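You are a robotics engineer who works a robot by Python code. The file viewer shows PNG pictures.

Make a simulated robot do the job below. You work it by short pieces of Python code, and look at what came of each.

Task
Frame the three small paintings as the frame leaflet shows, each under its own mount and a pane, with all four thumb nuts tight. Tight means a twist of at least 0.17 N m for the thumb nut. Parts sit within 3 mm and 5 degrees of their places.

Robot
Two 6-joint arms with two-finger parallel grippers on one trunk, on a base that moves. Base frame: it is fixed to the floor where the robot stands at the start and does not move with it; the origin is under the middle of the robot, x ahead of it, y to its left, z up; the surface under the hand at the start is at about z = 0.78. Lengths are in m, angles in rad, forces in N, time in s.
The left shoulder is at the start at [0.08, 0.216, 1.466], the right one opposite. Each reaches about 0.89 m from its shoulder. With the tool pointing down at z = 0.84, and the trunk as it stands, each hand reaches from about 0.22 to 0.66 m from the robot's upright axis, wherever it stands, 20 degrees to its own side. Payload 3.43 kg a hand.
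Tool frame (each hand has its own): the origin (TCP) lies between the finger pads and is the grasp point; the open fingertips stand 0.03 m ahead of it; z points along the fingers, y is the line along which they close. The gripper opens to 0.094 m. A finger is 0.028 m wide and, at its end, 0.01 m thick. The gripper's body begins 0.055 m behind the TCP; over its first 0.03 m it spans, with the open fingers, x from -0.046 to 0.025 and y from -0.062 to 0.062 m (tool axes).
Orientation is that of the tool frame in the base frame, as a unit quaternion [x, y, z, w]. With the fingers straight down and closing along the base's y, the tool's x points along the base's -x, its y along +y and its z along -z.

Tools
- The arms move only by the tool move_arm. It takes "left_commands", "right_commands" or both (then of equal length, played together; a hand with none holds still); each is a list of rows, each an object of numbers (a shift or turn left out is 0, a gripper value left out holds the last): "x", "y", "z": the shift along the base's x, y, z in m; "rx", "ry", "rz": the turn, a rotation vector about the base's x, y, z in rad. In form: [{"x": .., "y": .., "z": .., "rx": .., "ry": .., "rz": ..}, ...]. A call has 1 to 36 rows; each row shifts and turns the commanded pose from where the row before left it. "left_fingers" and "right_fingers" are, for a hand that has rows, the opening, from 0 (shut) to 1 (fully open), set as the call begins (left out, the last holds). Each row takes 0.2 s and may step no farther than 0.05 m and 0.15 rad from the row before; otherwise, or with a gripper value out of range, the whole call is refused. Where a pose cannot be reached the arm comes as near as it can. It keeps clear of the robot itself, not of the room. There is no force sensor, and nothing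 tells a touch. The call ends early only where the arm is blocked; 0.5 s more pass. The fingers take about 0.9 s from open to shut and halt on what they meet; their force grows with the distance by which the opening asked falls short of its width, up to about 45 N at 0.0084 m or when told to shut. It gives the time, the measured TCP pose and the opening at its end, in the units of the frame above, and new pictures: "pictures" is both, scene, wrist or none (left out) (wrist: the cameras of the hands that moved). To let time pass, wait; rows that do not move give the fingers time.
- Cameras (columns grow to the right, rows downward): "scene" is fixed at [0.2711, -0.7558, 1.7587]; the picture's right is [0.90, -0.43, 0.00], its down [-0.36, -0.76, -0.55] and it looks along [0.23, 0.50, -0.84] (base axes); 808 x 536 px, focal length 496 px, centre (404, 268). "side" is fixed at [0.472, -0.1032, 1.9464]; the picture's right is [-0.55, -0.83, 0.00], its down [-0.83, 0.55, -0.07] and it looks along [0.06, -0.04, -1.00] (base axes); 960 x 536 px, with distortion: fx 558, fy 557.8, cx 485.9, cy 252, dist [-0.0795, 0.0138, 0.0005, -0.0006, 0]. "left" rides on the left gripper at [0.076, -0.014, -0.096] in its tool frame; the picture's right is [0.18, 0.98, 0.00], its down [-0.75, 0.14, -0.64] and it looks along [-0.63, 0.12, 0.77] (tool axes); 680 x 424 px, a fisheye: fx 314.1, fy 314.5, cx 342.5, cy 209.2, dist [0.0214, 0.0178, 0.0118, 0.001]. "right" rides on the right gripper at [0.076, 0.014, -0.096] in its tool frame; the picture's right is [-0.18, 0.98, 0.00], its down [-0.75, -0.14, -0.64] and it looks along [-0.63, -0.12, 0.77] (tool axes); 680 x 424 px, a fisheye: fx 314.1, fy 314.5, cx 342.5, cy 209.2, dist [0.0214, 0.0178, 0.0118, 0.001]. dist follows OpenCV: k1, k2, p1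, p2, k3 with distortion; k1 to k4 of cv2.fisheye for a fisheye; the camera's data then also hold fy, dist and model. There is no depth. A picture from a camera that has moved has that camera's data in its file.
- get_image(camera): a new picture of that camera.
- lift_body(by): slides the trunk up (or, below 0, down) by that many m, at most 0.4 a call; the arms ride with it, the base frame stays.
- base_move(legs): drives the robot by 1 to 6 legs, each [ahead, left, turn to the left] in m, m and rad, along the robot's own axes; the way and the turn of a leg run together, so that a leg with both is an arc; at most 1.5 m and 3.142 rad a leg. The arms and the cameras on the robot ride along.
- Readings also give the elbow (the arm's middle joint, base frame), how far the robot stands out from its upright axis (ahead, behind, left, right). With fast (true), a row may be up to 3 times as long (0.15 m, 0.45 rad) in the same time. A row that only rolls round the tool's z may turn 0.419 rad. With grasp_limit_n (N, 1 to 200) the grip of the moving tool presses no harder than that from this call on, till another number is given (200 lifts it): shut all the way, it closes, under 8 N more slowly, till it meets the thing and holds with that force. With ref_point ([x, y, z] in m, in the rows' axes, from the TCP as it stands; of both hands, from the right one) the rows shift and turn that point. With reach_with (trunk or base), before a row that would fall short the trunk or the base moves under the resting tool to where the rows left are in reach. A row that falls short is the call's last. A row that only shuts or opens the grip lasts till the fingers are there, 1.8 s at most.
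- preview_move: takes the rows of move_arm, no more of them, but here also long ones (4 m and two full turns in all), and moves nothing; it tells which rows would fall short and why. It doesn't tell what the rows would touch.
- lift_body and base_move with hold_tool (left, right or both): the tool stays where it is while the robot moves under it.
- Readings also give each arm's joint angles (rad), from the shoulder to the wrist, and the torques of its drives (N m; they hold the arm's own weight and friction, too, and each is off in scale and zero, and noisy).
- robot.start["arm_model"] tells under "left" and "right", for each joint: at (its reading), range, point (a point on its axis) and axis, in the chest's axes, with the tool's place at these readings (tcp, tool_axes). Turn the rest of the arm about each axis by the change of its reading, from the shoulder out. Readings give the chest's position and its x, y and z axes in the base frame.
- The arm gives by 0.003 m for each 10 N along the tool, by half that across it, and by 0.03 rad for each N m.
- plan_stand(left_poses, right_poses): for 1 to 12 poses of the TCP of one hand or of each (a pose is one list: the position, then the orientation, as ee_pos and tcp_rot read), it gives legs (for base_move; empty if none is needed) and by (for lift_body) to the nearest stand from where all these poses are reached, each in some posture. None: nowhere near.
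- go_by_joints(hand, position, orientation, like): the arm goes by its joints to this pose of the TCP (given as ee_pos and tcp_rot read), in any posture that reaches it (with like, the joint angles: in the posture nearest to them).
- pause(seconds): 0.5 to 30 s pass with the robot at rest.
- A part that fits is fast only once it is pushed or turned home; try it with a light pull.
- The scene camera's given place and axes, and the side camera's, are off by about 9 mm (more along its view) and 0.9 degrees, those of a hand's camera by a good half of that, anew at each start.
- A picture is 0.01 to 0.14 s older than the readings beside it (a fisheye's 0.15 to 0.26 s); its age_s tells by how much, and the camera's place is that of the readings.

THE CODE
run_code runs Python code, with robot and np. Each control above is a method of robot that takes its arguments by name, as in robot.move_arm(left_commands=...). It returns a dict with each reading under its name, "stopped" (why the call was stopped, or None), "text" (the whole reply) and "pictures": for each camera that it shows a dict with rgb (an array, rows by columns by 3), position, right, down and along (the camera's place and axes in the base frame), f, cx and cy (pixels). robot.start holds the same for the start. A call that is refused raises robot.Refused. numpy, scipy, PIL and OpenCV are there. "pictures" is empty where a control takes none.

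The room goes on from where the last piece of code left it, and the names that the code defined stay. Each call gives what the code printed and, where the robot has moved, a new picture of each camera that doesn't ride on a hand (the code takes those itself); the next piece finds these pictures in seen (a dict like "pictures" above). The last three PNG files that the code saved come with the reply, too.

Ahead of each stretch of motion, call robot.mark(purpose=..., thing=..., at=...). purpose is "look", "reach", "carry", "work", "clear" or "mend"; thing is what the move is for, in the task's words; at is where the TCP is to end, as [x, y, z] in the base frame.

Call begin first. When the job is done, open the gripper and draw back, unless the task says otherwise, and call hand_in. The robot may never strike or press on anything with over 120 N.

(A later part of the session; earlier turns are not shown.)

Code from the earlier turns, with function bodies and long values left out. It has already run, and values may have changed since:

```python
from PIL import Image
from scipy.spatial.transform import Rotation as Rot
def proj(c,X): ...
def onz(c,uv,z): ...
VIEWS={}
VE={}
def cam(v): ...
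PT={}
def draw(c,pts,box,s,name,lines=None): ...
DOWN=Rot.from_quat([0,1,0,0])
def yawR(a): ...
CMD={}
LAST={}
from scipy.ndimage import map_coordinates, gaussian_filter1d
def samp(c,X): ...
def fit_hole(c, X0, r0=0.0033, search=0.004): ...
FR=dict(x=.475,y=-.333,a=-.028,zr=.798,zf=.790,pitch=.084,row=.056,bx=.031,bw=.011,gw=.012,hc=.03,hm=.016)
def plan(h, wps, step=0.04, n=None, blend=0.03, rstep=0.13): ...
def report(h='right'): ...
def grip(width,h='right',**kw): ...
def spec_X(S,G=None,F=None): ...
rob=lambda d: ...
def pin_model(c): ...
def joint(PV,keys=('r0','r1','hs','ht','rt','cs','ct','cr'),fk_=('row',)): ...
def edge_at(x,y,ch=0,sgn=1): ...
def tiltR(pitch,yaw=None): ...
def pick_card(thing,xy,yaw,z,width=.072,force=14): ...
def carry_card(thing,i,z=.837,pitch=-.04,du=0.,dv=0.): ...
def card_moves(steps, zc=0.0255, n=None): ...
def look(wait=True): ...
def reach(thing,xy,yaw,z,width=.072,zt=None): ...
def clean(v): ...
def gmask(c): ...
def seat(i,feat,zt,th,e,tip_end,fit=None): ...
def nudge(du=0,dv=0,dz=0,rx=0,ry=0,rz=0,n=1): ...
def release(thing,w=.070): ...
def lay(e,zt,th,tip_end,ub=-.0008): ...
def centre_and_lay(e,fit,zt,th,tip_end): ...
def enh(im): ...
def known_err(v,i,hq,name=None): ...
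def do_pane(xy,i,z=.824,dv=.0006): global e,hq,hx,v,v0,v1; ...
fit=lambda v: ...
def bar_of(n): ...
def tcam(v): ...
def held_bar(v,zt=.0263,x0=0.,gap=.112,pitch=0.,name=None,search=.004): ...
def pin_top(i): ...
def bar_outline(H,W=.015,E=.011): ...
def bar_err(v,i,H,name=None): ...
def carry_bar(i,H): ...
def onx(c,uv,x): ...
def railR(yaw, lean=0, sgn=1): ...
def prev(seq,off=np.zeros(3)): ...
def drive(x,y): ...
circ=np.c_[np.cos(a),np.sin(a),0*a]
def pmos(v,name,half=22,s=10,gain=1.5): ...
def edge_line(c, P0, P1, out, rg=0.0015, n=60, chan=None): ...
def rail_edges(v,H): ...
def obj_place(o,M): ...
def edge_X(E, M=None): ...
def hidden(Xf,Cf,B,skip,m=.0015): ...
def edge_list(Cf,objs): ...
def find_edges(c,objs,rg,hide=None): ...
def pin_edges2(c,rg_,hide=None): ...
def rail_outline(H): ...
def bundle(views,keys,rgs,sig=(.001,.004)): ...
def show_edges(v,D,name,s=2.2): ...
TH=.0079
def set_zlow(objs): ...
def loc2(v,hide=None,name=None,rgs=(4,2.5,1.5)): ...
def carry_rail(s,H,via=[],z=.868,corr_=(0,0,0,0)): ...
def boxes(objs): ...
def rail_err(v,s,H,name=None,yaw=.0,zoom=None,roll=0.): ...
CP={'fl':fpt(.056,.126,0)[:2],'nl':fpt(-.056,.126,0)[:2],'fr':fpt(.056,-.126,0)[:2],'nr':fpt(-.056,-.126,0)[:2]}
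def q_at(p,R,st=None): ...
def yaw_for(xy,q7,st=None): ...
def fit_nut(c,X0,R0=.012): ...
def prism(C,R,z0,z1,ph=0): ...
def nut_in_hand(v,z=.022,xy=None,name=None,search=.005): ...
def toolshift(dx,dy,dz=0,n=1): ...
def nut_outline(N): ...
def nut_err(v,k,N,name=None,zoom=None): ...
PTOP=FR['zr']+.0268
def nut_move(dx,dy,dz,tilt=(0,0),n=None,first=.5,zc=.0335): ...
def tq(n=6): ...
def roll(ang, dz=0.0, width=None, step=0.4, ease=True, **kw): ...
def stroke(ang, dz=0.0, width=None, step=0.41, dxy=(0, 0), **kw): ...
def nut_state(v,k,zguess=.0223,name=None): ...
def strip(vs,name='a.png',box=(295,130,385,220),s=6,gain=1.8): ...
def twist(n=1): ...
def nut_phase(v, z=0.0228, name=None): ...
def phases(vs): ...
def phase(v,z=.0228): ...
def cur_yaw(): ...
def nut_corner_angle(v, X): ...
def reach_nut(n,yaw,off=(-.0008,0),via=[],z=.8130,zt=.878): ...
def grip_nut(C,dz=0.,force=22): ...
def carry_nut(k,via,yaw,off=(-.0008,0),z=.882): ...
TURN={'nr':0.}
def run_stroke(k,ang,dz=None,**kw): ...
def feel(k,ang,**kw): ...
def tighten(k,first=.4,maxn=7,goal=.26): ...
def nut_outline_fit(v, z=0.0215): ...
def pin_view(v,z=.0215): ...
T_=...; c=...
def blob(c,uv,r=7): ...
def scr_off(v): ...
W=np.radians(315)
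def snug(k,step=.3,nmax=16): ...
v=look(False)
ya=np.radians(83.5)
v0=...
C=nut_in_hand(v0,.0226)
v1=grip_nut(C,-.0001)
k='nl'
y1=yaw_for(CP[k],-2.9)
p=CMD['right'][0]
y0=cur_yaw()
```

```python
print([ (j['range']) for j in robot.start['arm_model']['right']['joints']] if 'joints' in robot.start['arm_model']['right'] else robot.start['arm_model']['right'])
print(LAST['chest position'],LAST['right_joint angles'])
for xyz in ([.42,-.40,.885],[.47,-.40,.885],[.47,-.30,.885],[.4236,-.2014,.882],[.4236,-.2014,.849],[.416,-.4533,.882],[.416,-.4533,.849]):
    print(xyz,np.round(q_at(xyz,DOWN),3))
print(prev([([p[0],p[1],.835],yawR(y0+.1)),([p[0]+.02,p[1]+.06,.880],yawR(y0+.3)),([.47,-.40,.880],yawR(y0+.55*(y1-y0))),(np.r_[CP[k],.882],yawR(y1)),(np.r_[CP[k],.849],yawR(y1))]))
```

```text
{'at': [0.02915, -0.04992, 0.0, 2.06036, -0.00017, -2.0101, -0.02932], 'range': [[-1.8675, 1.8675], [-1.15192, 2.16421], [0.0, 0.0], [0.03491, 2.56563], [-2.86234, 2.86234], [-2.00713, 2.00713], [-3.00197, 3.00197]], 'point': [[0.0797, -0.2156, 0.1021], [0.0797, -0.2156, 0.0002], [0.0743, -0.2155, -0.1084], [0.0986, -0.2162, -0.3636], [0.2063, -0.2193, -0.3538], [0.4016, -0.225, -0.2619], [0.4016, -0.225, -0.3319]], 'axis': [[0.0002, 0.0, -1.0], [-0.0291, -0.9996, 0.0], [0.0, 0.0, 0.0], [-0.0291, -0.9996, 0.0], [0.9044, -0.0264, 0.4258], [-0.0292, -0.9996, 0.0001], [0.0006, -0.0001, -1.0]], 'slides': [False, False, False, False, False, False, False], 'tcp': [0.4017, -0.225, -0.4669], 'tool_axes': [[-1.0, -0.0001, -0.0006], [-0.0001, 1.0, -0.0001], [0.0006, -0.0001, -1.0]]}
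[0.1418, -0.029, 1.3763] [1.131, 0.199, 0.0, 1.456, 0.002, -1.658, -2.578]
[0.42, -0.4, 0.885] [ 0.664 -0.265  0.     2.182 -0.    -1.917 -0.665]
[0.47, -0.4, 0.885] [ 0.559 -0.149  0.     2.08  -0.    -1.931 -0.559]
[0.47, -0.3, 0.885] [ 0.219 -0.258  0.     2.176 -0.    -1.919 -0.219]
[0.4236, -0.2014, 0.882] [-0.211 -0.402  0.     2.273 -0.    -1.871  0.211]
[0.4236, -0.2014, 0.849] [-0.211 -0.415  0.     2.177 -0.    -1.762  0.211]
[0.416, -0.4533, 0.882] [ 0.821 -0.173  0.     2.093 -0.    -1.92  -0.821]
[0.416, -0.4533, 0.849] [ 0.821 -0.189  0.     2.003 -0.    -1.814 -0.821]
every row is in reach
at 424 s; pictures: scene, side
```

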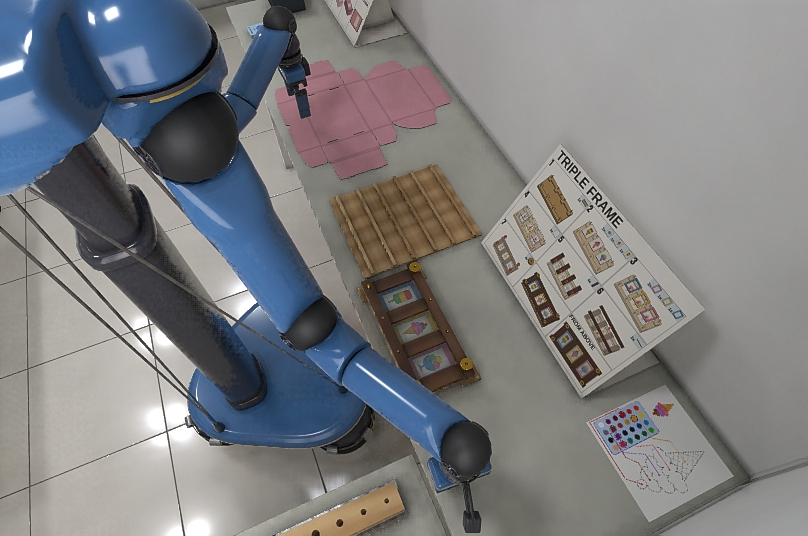

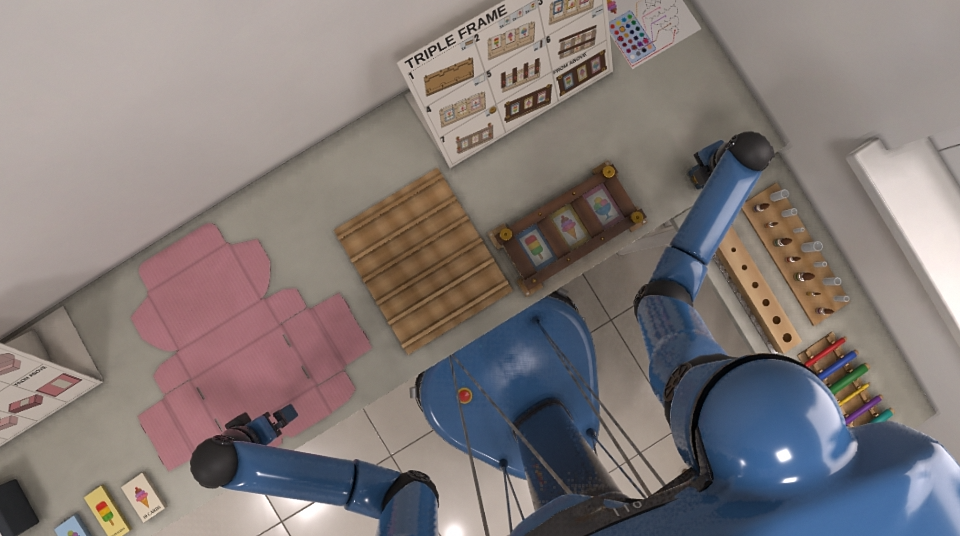

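```python
NUT=nut_in_hand(v1,.0226)
via=[([p[0],p[1],.835],yawR(y0+.08)),([p[0]+.008,p[1]+.05,.880],yawR(y0+.22)),([.428,-.40,.882],yawR(2.12))]
rows,end=plan('right',via+[(np.r_[CP[k]+(0,-.002),.882],yawR(y1))],blend=.02,rstep=.145)
pp,RR=CMD['right']; qs=[]
for r_ in rows:
    pp=pp+[r_['x'],r_['y'],r_['z']]; RR=Rot.from_rotvec([r_['rx'],r_['ry'],r_['rz']])*RR; yy=(RR*DOWN.inv()).as_rotvec()[2]; qs.append(-q_at(pp,DOWN)[0]-yy)
print(len(rows),np.round(qs,2))
assert min(qs)>-2.93
v=carry_nut(k,via,y1,off=(0,-.0015)); print(LAST['right_joint angles'])
N_=nut_in_hand(v,.0226); e=nut_err(v,k,NUT,'a.png')
c=dict(cam(v)); c['rgb']=np.clip(c['rgb']*1.6,0,255).astype(np.uint8); T_=np.r_[CP[k],PTOP]
draw(c,[T_],(310,110,370,170),14,'b.png',[T_+.002*circ,np.r_[CP[k],FR['zr']+2*TH]+.003*circ]); vh=v
```

```text
nut hole in tool mm [-1.7  -0.42 22.6 ] r 3.22 res 0.10 off axis [-0.5  -0.12]
19 [-2.61 -2.66 -2.69 -2.73 -2.75 -2.77 -2.78 -2.78 -2.77 -2.8  -2.84 -2.86 -2.88 -2.89 -2.9  -2.9  -2.91 -2.91 -2.91]
Traceback (most recent call last):
  File "code189", line 9, in <module>
    v=carry_nut(k,via,y1,off=(0,-.0015)); print(LAST['right_joint angles'])
  File "code151", line 9, in carry_nut
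    go(via+[(t,yawR(yaw))],blend=.02,rstep=.145); return look()
    ~~^^^^^^^^^^^^^^^^^^^^^^^^^^^^^^^^^^^^^^^^^^
  File "code17", line 41, in go
    if 'fall short' in t: raise RuntimeError(t)
                          ^^^^^^^^^^^^^^^^^^^^^
RuntimeError: right hand would fall short: row 10, 11, 12, 13, 14, 15, 16, 17, 18, 19 (row 10: the arm would meet the robot's body; short by 0.015 m and 0.07 rad; another posture of the arm reaches the last pose; with reach_with the robot looks for a place from which the rows are in reach)
at 424 s; pictures: scene, side
```

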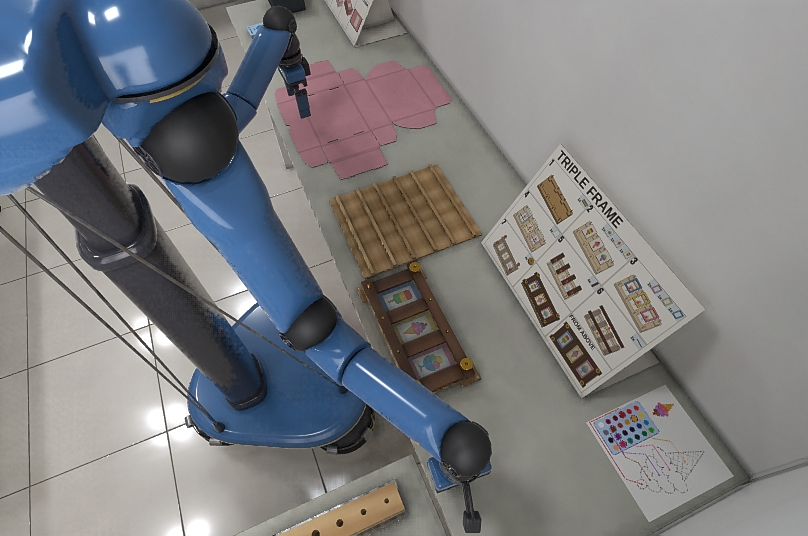

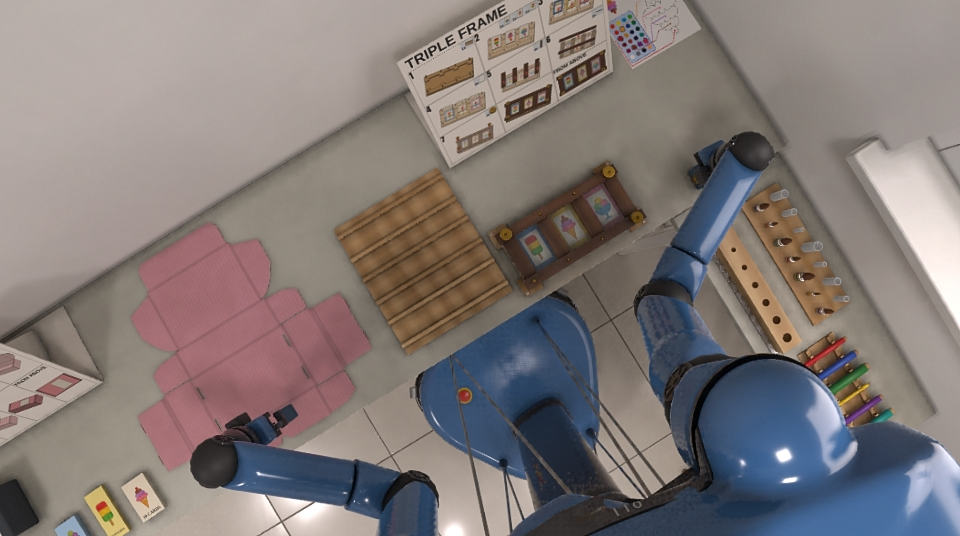

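```python
via=[([p[0],p[1],.835],yawR(y0+.08)),([p[0]+.015,p[1]+.05,.880],yawR(y0+.22)),([.472,-.41,.882],yawR(2.15)),([.462,-.29,.882],yawR(2.62))]
rows,end=plan('right',via+[(np.r_[CP[k]+(0,-.0015),.882],yawR(y1))],blend=.02,rstep=.145)
t=robot.preview_move(right_commands=rows)['text']; print(t)
if 'fall short' not in t:
    v=carry_nut(k,via,y1,off=(0,-.0015)); print(LAST['right_joint angles'])
    N_=nut_in_hand(v,.0226); e=nut_err(v,k,NUT,'a.png')
    c=dict(cam(v)); c['rgb']=np.clip(c['rgb']*1.6,0,255).astype(np.uint8); T_=np.r_[CP[k],PTOP]
    draw(c,[T_],(310,110,370,170),14,'b.png',[T_+.002*circ,np.r_[CP[k],FR['zr']+2*TH]+.003*circ]); vh=v
```

```text
every row is in reach
t 428.5 right at [ 0.4202 -0.2017  0.881 ] err mm [-3.4  1.2 -1. ] mrad [4.  1.9 2.7] open 0.0225 chest z 1.3763 tq [-0.11, 0.85, 0.84, 7.22, 0.02, 0.11, 0.1]
[-0.201, -0.417, 0.0, 2.283, 0.003, -1.864, -2.901]
nut hole in tool mm [-1.73 -0.27 22.6 ] r 3.21 res 0.31 off axis [-0.53  0.03]
r168 n 87 mad 0.17 tool-cmd [-1.87  1.6  -1.53] [0.2 1.6 2.3] sd [0.69 0.21 0.32 2.02 3.6  2.69]
nut off the pin mm (x,y), bottom over the tip [-3.62  0.58 20.92] axis off [-3.12  0.44] tilt mrad [-1.6  0.2]
at 429 s; pictures: scene, side, a.png, b.png
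```

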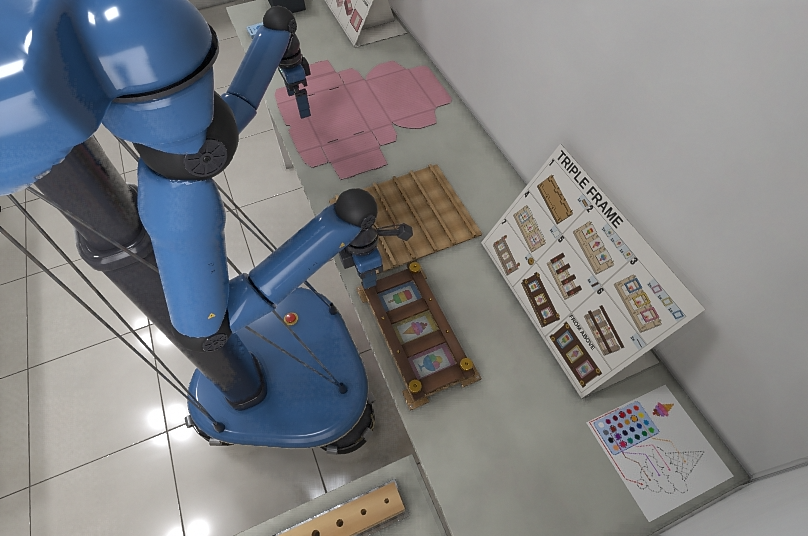

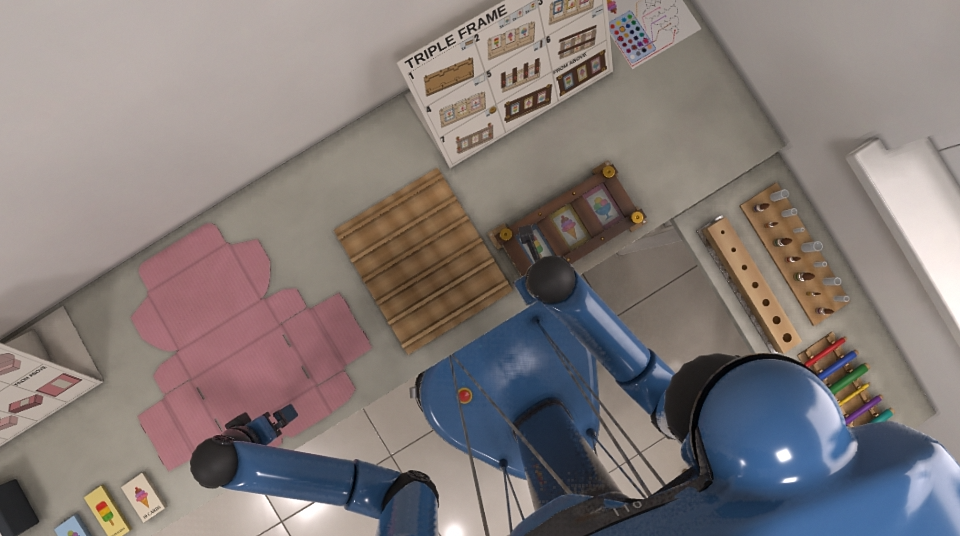

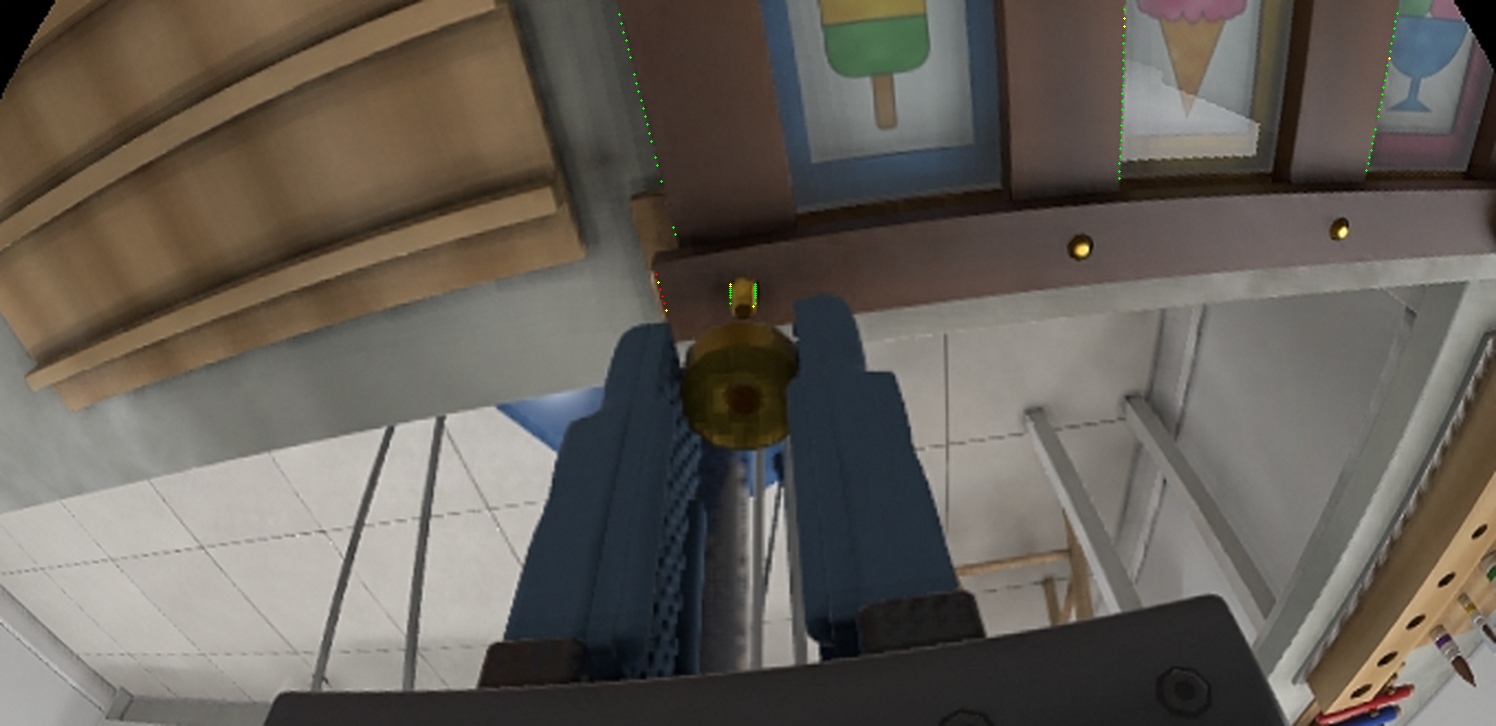

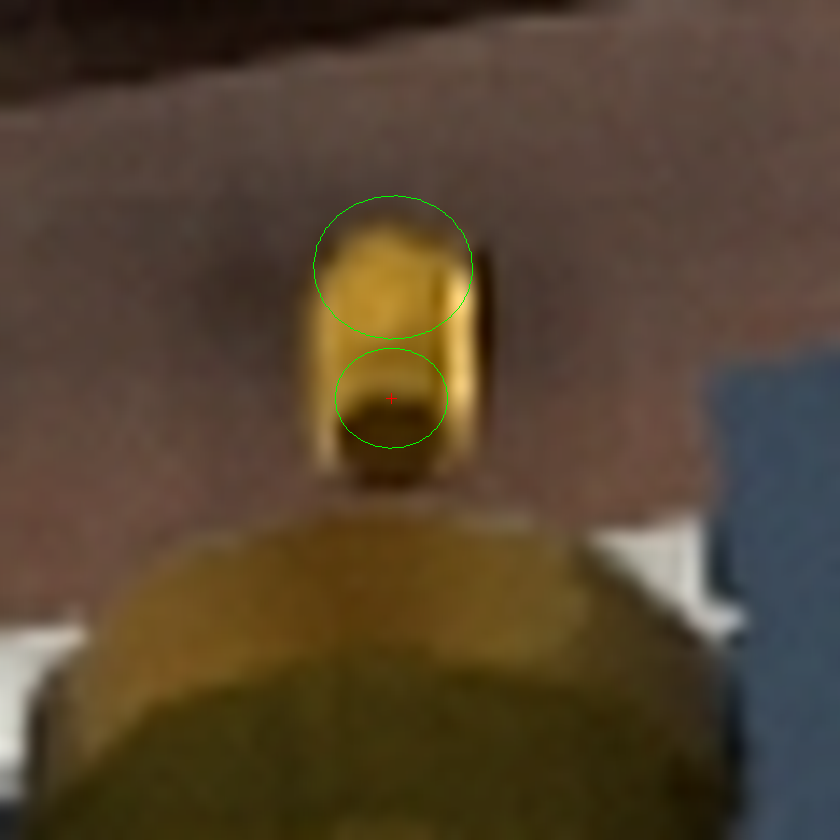

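```python
uv=np.array([390.5/14-.5+310,443.5/14-.5+110]); X=onz(cam(vh),uv,PTOP)[0]; d=X[:2]-CP[k]; print('tip - model',d*1e3)
VE[vh][:2]-=d; c=cam(vh); tp,tR=c['tool']; Q=tp+tR.apply(NUT+[0,0,.012]); print('nut off',(Q-np.r_[CP[k],PTOP])*1e3)
def brass(c,uv,r=9):
    u,v_=int(round(uv[0])),int(round(uv[1])); P=c['rgb'][v_-r:v_+r+1,u-r:u+r+1].astype(float)+4
    q=1-P[...,2]/P[...,1]; bg=np.median(np.r_[q[0],q[-1],q[:,0],q[:,-1]]); w=np.clip((q-bg-.08)/.2,0,1)
    yy,xx=np.mgrid[-r:r+1,-r:r+1]; return np.array([u+(w*xx).sum()/w.sum(),v_+(w*yy).sum()/w.sum()])
MP=[onz(c,brass(c,q),.816)[0] for q in ((1080/2.2,247/2.2),(1339/2.2,229/2.2))]; print(MP)
# the rail's outer top edge against the table, as a further reference for x
def rail_edge(c):
    ys=np.arange(-.30,-.245,.002); out=[]
    for y in ys:
        t=np.arange(.402,.418,.00005); pr,_=samp(c,np.c_[t,0*t+y,0*t+.814]); g=-gaussian_filter1d(pr[:,1],6,order=1); out.append(t[g.argmax()])
    return np.array(out)
RE=rail_edge(c); print(np.round(RE,4))
```

```text
tip - model [-1.7346  0.4353]
nut off [-1.8821  0.1443 20.9171]
[array([ 0.4219, -0.2851,  0.816 ]), array([ 0.4193, -0.3683,  0.816 ])]
[0.4096 0.4097 0.4097 0.4101 0.4099 0.4101 0.4099 0.4171 0.41   0.4105 0.4101 0.4105 0.4103 0.4106 0.4103 0.4106 0.4104 0.4106 0.4105 0.4107 0.4109 0.4108
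 0.4111 0.4109 0.4113 0.4109 0.4113 0.411 ]
at 429 s; pictures: none, as the robot has not moved
```

```python
def nl_err(v,name=None):
    c=loc2(v,nut_outline(NUT),name); D_=[onz(c,brass(c,proj(c,m)),.816)[0]-m for m in MP]; dr=np.median(rail_edge(c)-RE)
    print('middle pins off',np.round(np.array(D_)[:,:2]*1e3,2),'rail edge off %.2f'%(dr*1e3))
    tp,tR=c['tool']; Q=tp+tR.apply(NUT+[0,0,.012])-np.r_[CP[k],PTOP]; print('nut off by the edge fit',np.round(Q*1e3,2),'tilt',np.round(tR.apply([0,0,1])[:2]*1e3,1)); return Q,D_,dr
nut_move(.0018,-.0001,-.0198,zc=NUT[2]+.012)
v=look(); Q,D_,dr=nl_err(v,'a.png')
```

```text
t 429.8 right at [ 0.4223 -0.2005  0.8607] err mm [-3.1  2.5 -1.5] mrad [4.1 3.9 2.7] open 0.0225 chest z 1.3763 tq [-0.45, 0.99, 0.66, 7.34, -0.11, 0.18, 0.09]
r169 n 207 mad 0.16 tool-cmd [ 0.35  2.01 -1.86] [-0.2 -1.7  1.6] sd [0.31 0.09 0.26 1.56 3.26 1.27]
middle pins off [[0.67 0.55]
 [0.75 0.62]] rail edge off 0.52
nut off by the edge fit [0.52 0.87 0.77] tilt [ 1.7 -0.2]
at 430 s; pictures: scene, side, a.png
```

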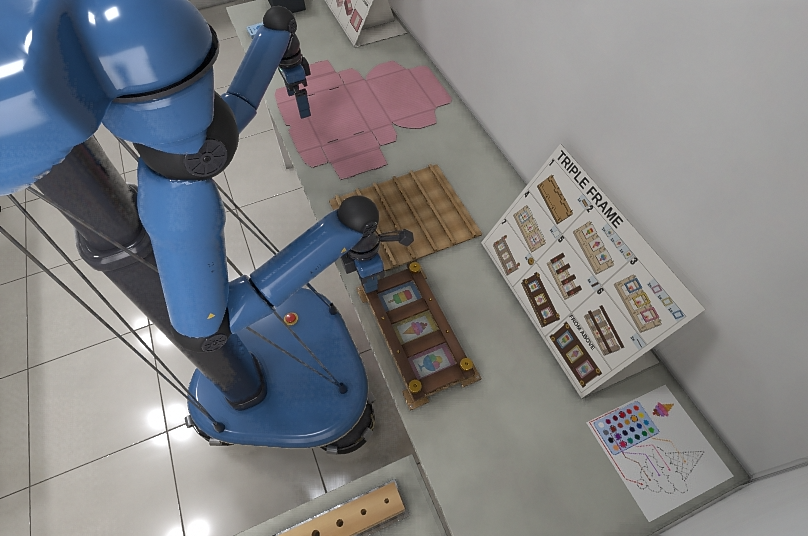

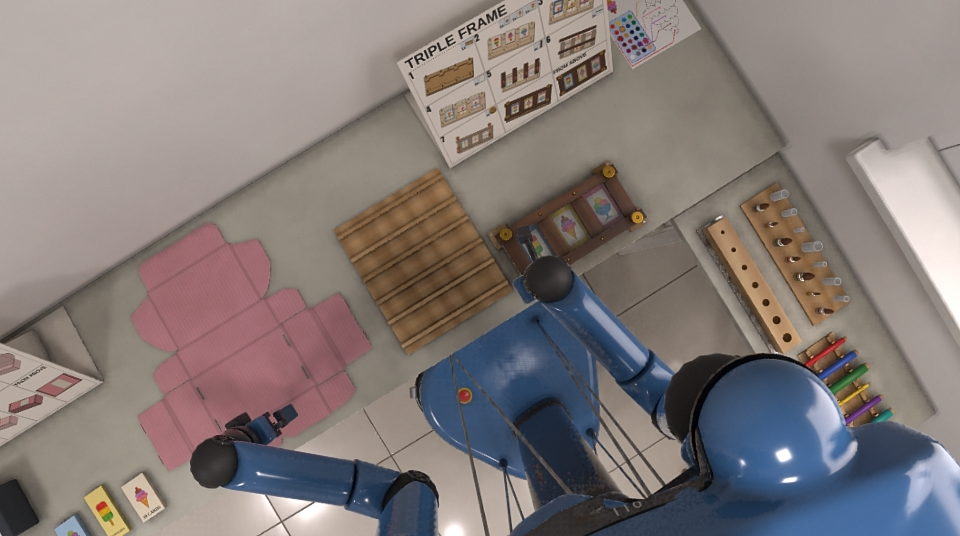

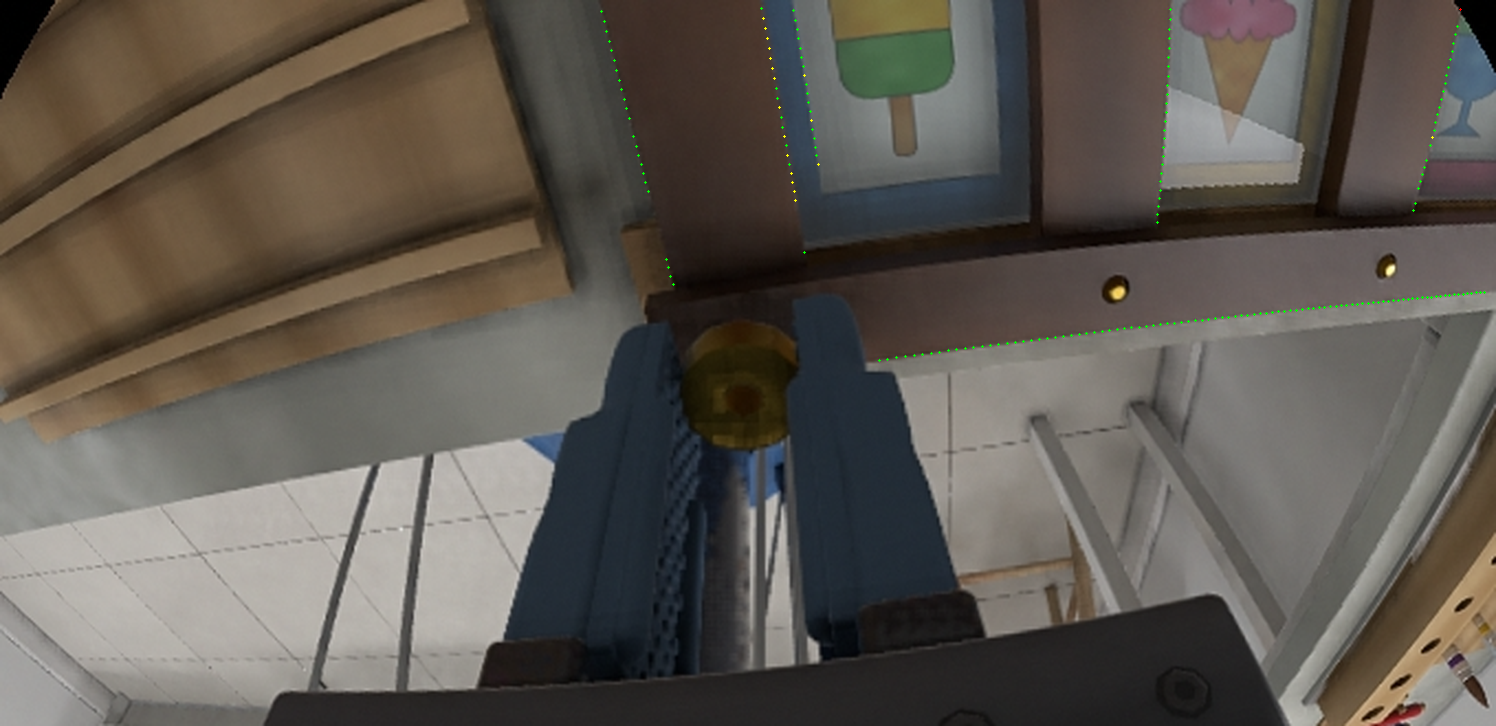

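```python
robot.mark(purpose='work',thing='a thumb nut',at=[CP[k][0],CP[k][1],.849])
nut_move(-.0001,-.0005,-.0063,first=.1,n=4,zc=NUT[2]+.012)
v=look(); report(); Q,D_,dr=nl_err(v); N_=nut_in_hand(v,NUT[2],name='b.png')
```

```text
t 431.3 right at [ 0.423  -0.202   0.8538] err mm [-2.3  1.5 -2.1] mrad [6.1 3.9 2.7] open 0.0222 chest z 1.3754 tq [0.41, 1.61, 0.78, 7.16, -0.65, 0.5, 0.04]
t 431.8 right at [ 0.423  -0.202   0.8537] err mm [-2.3  1.5 -2.2] mrad [6.1 3.9 2.7] open 0.0226 chest z 1.3754 tq [0.58, 1.88, 0.73, 7.27, -0.64, 0.37, 0.06]
r170 n 206 mad 0.19 tool-cmd [ 0.68  1.67 -1.91] [2.4 1.  3.3] sd [0.3  0.08 0.24 1.46 3.26 1.28]
middle pins off [[0.79 0.55]
 [0.87 0.85]] rail edge off 0.55
nut off by the edge fit [ 0.65  0.12 -5.56] tilt [-1.   2.4]
nut hole in tool mm [-1.59 -0.33 22.6 ] r 3.36 res 0.42 off axis [-0.39 -0.03]
at 432 s; pictures: scene, side, b.png
```

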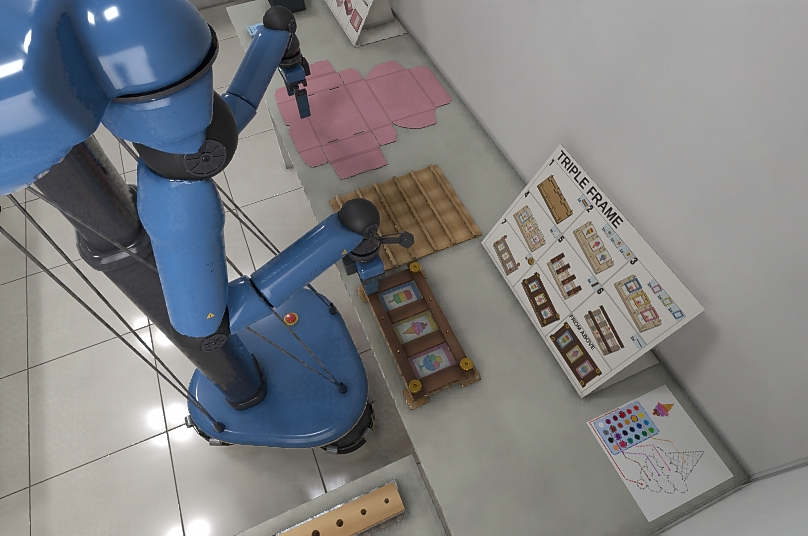

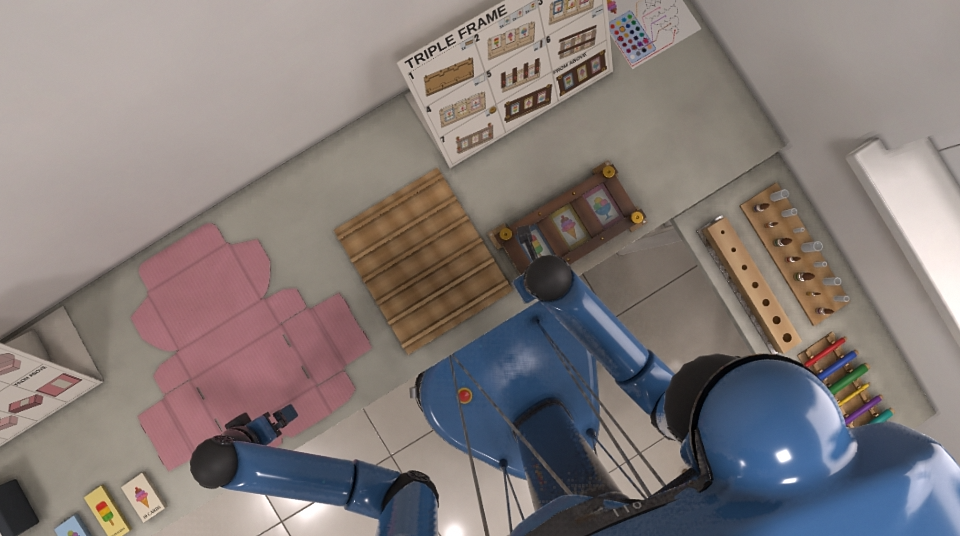

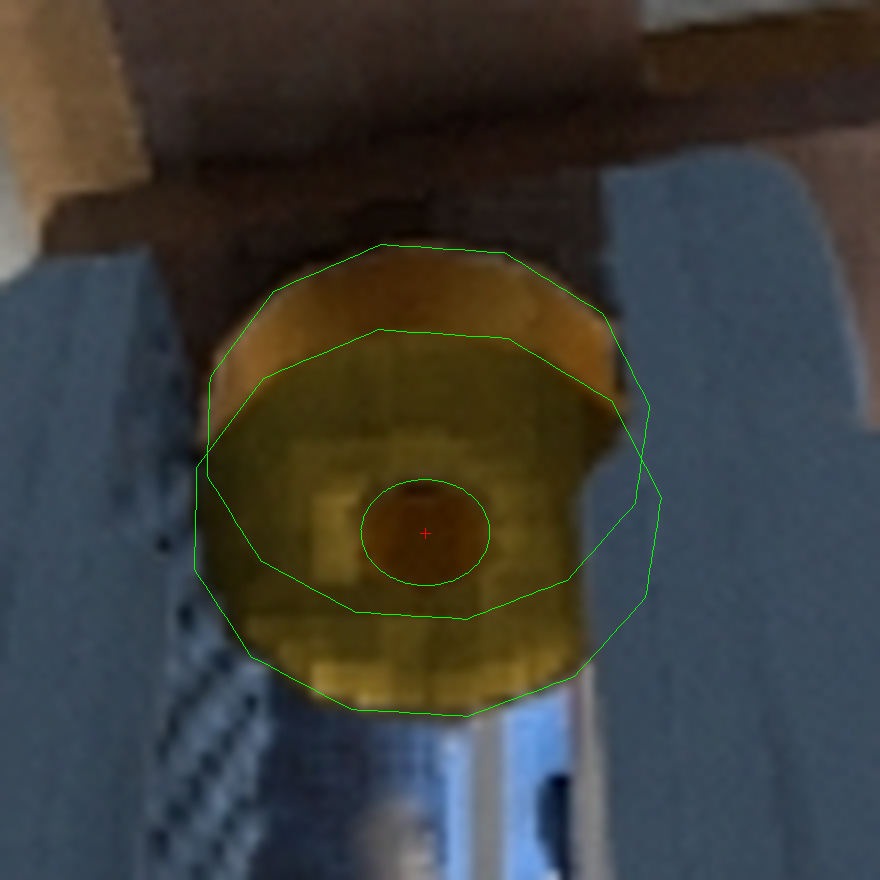

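```python
a=CMD['right'][1].apply([0,0,1.]); t=robot.preview_move(right_commands=[dict(rx=float(a[0]*.3625),ry=float(a[1]*.3625),rz=float(a[2]*.3625),z=-.0003)]*16)['text']; print(t)
if 'fall short' not in t:
    TURN[k]=0; run_stroke(k,5.79,-.0014,dxy=(0,.0001))
    v=look(); report(); X=nut_state(v,k,NUT[2],'b.png'); P0=pin_view(v); Image.fromarray(P0).save('a.png')
```

```text
every row is in reach
t 435.4 right at [ 0.4223 -0.2036  0.8529] err mm [-3.  -0.2 -1.6] mrad [ 5.3 -4.9 -0.2] open 0.0226 chest z 1.3754 tq [0.97, 2.21, 0.76, 7.68, -0.99, 0.06, 0.09]
q7 2.885
turned so far 5.79 rad
t 435.9 right at [ 0.4223 -0.2036  0.8528] err mm [-3.  -0.2 -1.7] mrad [ 7.2 -4.5 -0.2] open 0.0226 chest z 1.3754 tq [1.27, 1.93, 0.88, 7.89, -1.01, 0.1, 0.07]
r171 n 286 mad 0.20 tool-cmd [-0.42  2.18 -3.43] [-0.6 -6.8  0.2] sd [0.24 0.08 0.21 0.95 2.2  1.07]
nut hole in tool mm [-1.72 -0.5  22.6 ] r 3.50 res 0.30 off axis [-0.52 -0.2 ]
nut top by the ray 0.8290, if held at the guess 0.8285; seated would be 0.8260; lateral miss 0.06 mm
r171 [-0.85 -0.29 21.5 ] 12.32
at 436 s; pictures: scene, side, b.png, a.png
```

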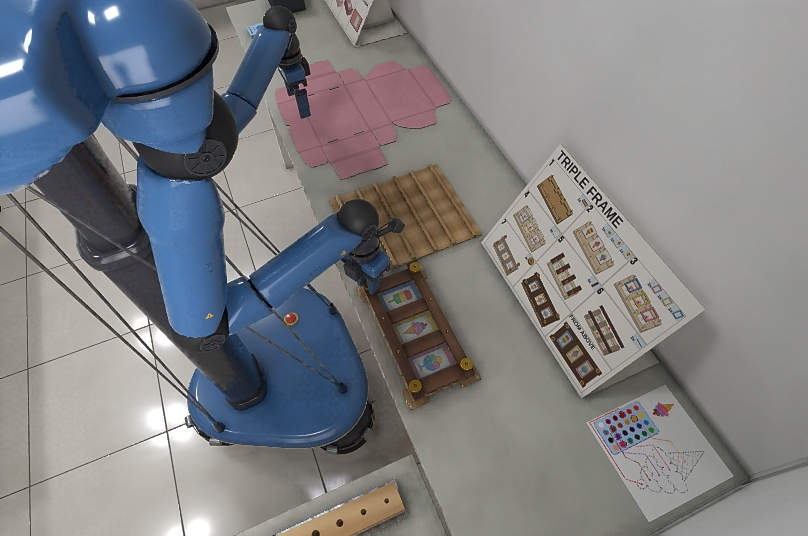

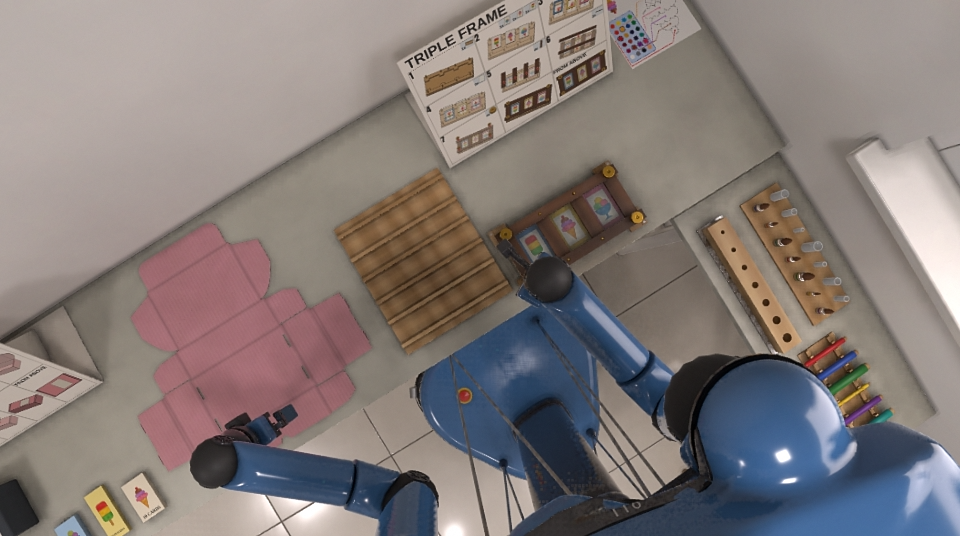

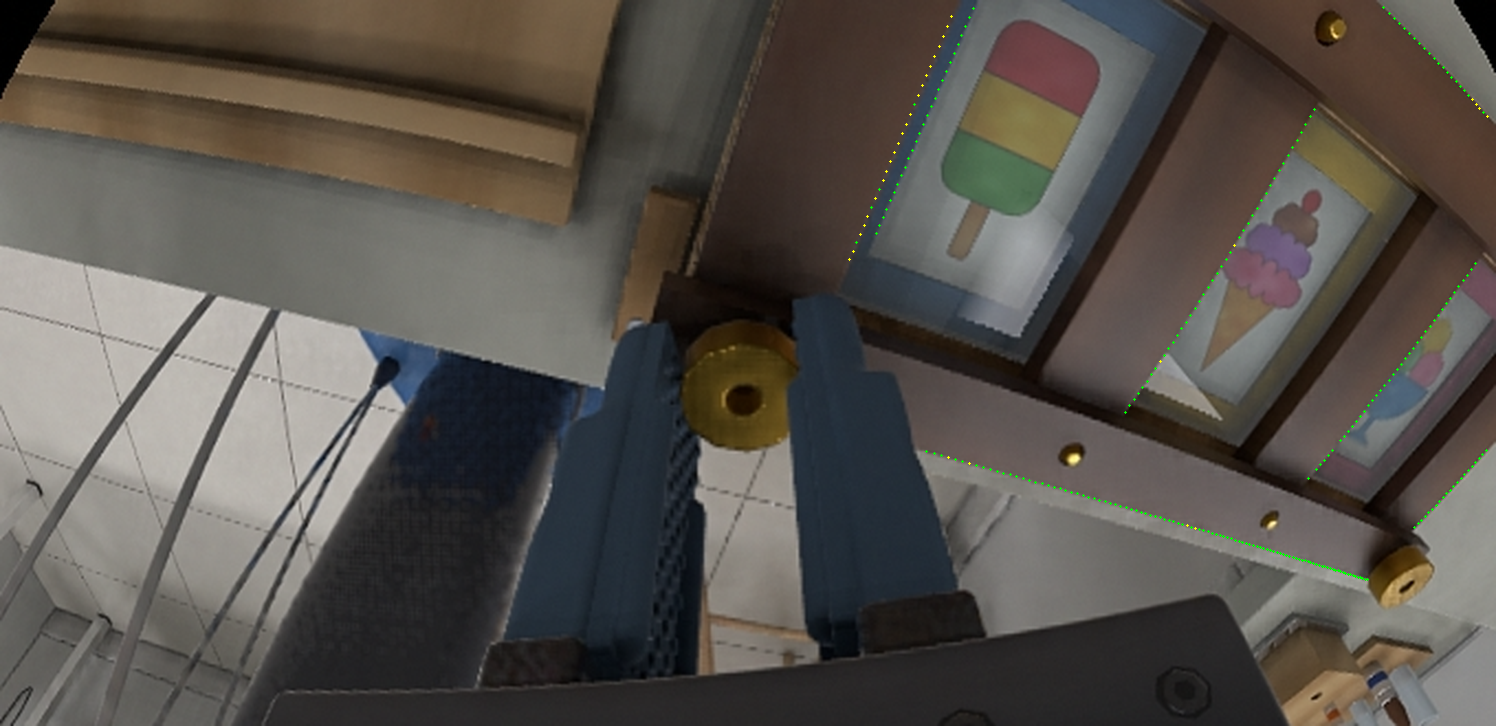

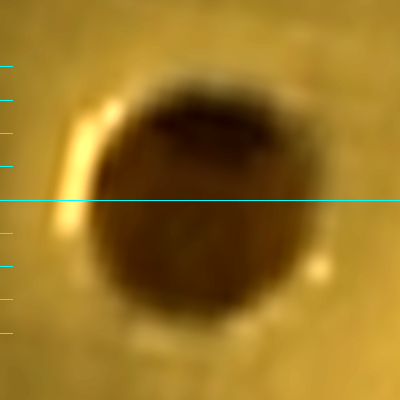

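```python
stroke(-W,0,width=.033,dxy=(0,.0003)); run_stroke(k,W,-.0010,width=0,grasp_limit_n=16)
v=look(); report(); X=nut_state(v,k,NUT[2]); P1=pin_view(v); print(LAST['right_opening']); PP=[P0,P1]
if LAST['right_opening']<.0230:
    stroke(-W,0,width=.033); run_stroke(k,W,-.0010,width=0,grasp_limit_n=16)
    v=look(); report(); X=nut_state(v,k,NUT[2]); P2=pin_view(v); PP.append(P2)
Image.fromarray(np.hstack(PP)).save('a.png')
```

```text
t 439.7 right at [ 0.4228 -0.2028  0.8527] err mm [-2.5  0.3 -1.8] mrad [ 1.7 -2.3  5.5] open 0.0334 chest z 1.3754 tq [-0.05, 1.81, 0.69, 7.26, -0.04, -0.01, 0.02]
q7 -2.616
t 444.5 right at [ 0.4225 -0.2012  0.8521] err mm [-2.8  1.9 -1.4] mrad [ 7.2 -4.5 -0.6] open 0.0227 chest z 1.3754 tq [0.49, 0.63, 0.7, 6.56, -1.24, -0.3, 0.07]
q7 2.885
turned so far 11.29 rad
t 445.0 right at [ 0.4225 -0.2011  0.8521] err mm [-2.8  2.  -1.4] mrad [ 6.8 -2.5 -0.2] open 0.0226 chest z 1.3754 tq [0.65, 0.4, 0.75, 6.86, -0.97, -0.32, 0.06]
r172 n 285 mad 0.20 tool-cmd [ 0.4   2.26 -1.95] [ 2.3 -6.2 -0.2] sd [0.24 0.08 0.21 0.95 2.24 1.07]
nut hole in tool mm [-1.73 -0.16 22.6 ] r 3.40 res 0.25 off axis [-0.53  0.14]
nut top by the ray 0.8281, if held at the guess 0.8289; seated would be 0.8260; lateral miss 0.18 mm
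r172 [-0.95 -0.09 21.5 ] 12.13
0.0226
t 449.1 right at [ 0.423  -0.2035  0.8518] err mm [-2.3 -0.4 -1.7] mrad [4.3 1.3 5.5] open 0.0325 chest z 1.3755 tq [0.26, 0.89, 0.77, 7.17, 0.01, 0.04, 0.11]
q7 -2.621
t 453.7 right at [ 0.4223 -0.2017  0.8506] err mm [-3.   1.4 -1.9] mrad [ 6.3 -0.6 -4.5] open 0.0228 chest z 1.3739 tq [0.25, 0.23, 0.85, 6.93, -1.1, -0.24, 0.1]
q7 2.889
turned so far 16.79 rad
t 454.2 right at [ 0.4223 -0.2017  0.8506] err mm [-3.   1.4 -1.9] mrad [ 6.3 -0.6 -4.5] open 0.0227 chest z 1.3739 tq [0.64, 0.35, 0.67, 6.79, -0.9, -0.32, 0.04]
r173 n 291 mad 0.19 tool-cmd [ 0.51  2.32 -2.65] [ 0.4 -4.8 -2.1] sd [0.24 0.08 0.21 0.95 2.19 1.06]
nut hole in tool mm [-2.41 -0.32 22.6 ] r 3.40 res 0.31 off axis [-1.21 -0.02]
nut top by the ray 0.8273, if held at the guess 0.8272; seated would be 0.8260; lateral miss 0.15 mm
r173 [-1.48 -0.24 21.5 ] 12.25
at 454 s; pictures: scene, side, a.png
```

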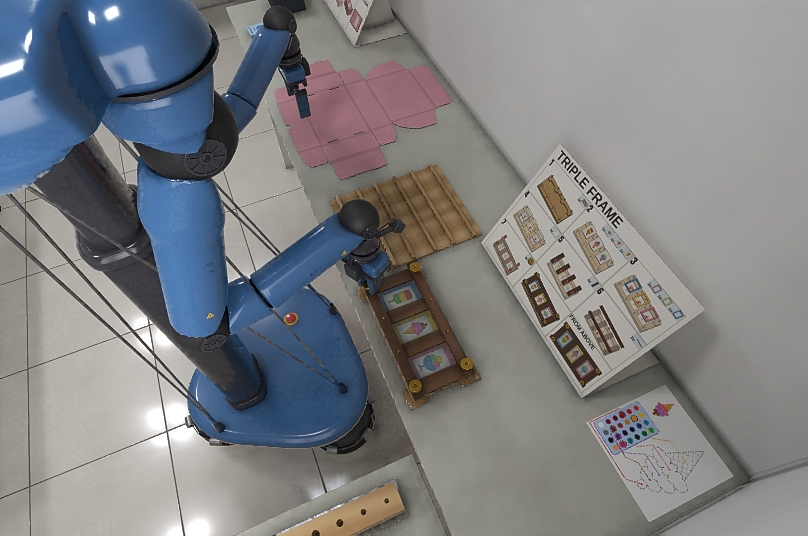

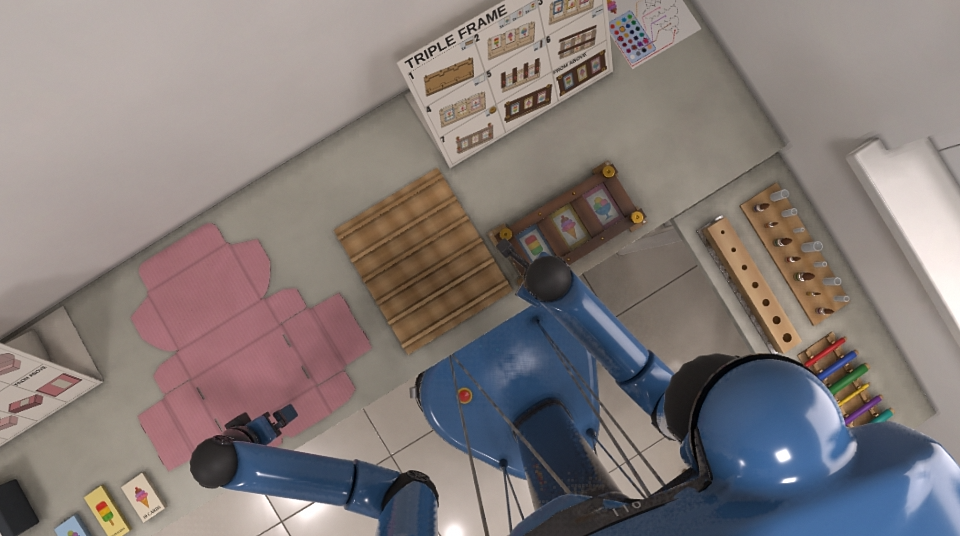

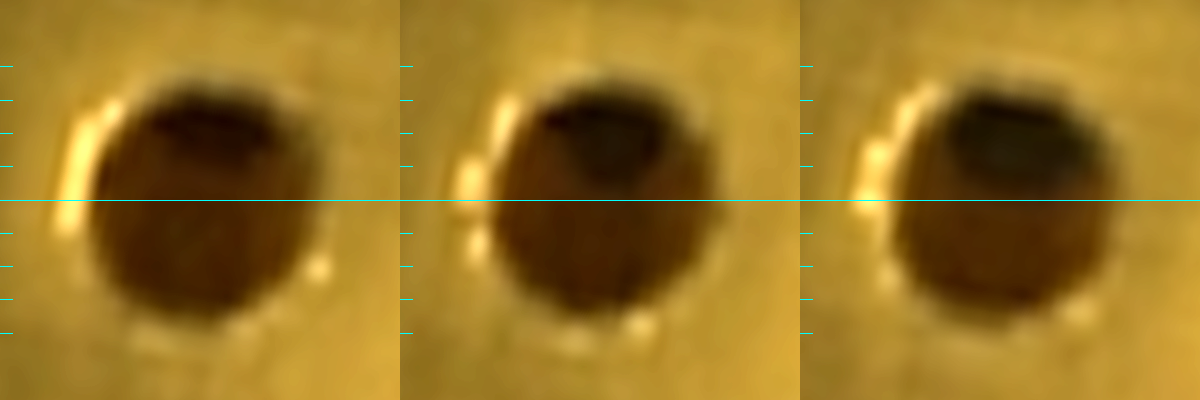

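```python
stroke(-W,0,width=.033); run_stroke(k,W,-.0009,width=0,grasp_limit_n=16)
v=look(); report(); X=nut_state(v,k,NUT[2]); P3=pin_view(v)
Image.fromarray(np.hstack([P1,P2,P3])).save('a.png')
```

```text
t 458.3 right at [ 0.4231 -0.2035  0.8514] err mm [-2.2 -0.4 -1.1] mrad [ 3.9 -0.6  1.5] open 0.0326 chest z 1.3739 tq [0.25, 1.34, 0.82, 6.76, -0.11, 0.01, 0.04]
q7 -2.618
t 463.1 right at [ 0.4243 -0.2019  0.8509] err mm [-1.   1.2 -0.7] mrad [11.1 -3.5 -2.6] open 0.0228 chest z 1.3740 tq [0.19, 0.41, 0.83, 5.8, -1.11, -0.26, 0.09]
q7 2.885
turned so far 22.28 rad
t 463.6 right at [ 0.4243 -0.2019  0.8509] err mm [-1.   1.2 -0.7] mrad [10.6 -1.6 -2.6] open 0.0227 chest z 1.3740 tq [0.31, 0.04, 0.86, 6.15, -0.92, -0.16, 0.11]
r174 n 287 mad 0.20 tool-cmd [ 0.71  2.33 -2.65] [ 5.6 -6.4 -3.3] sd [0.24 0.08 0.21 0.96 2.21 1.07]
nut hole in tool mm [-2.54 -0.31 22.6 ] r 3.54 res 0.32 off axis [-1.34 -0.01]
nut top by the ray 0.8262, if held at the guess 0.8263; seated would be 0.8260; lateral miss 0.13 mm
r174 [-1.75 -0.26 21.5 ] 12.19
at 464 s; pictures: scene, side, a.png
```

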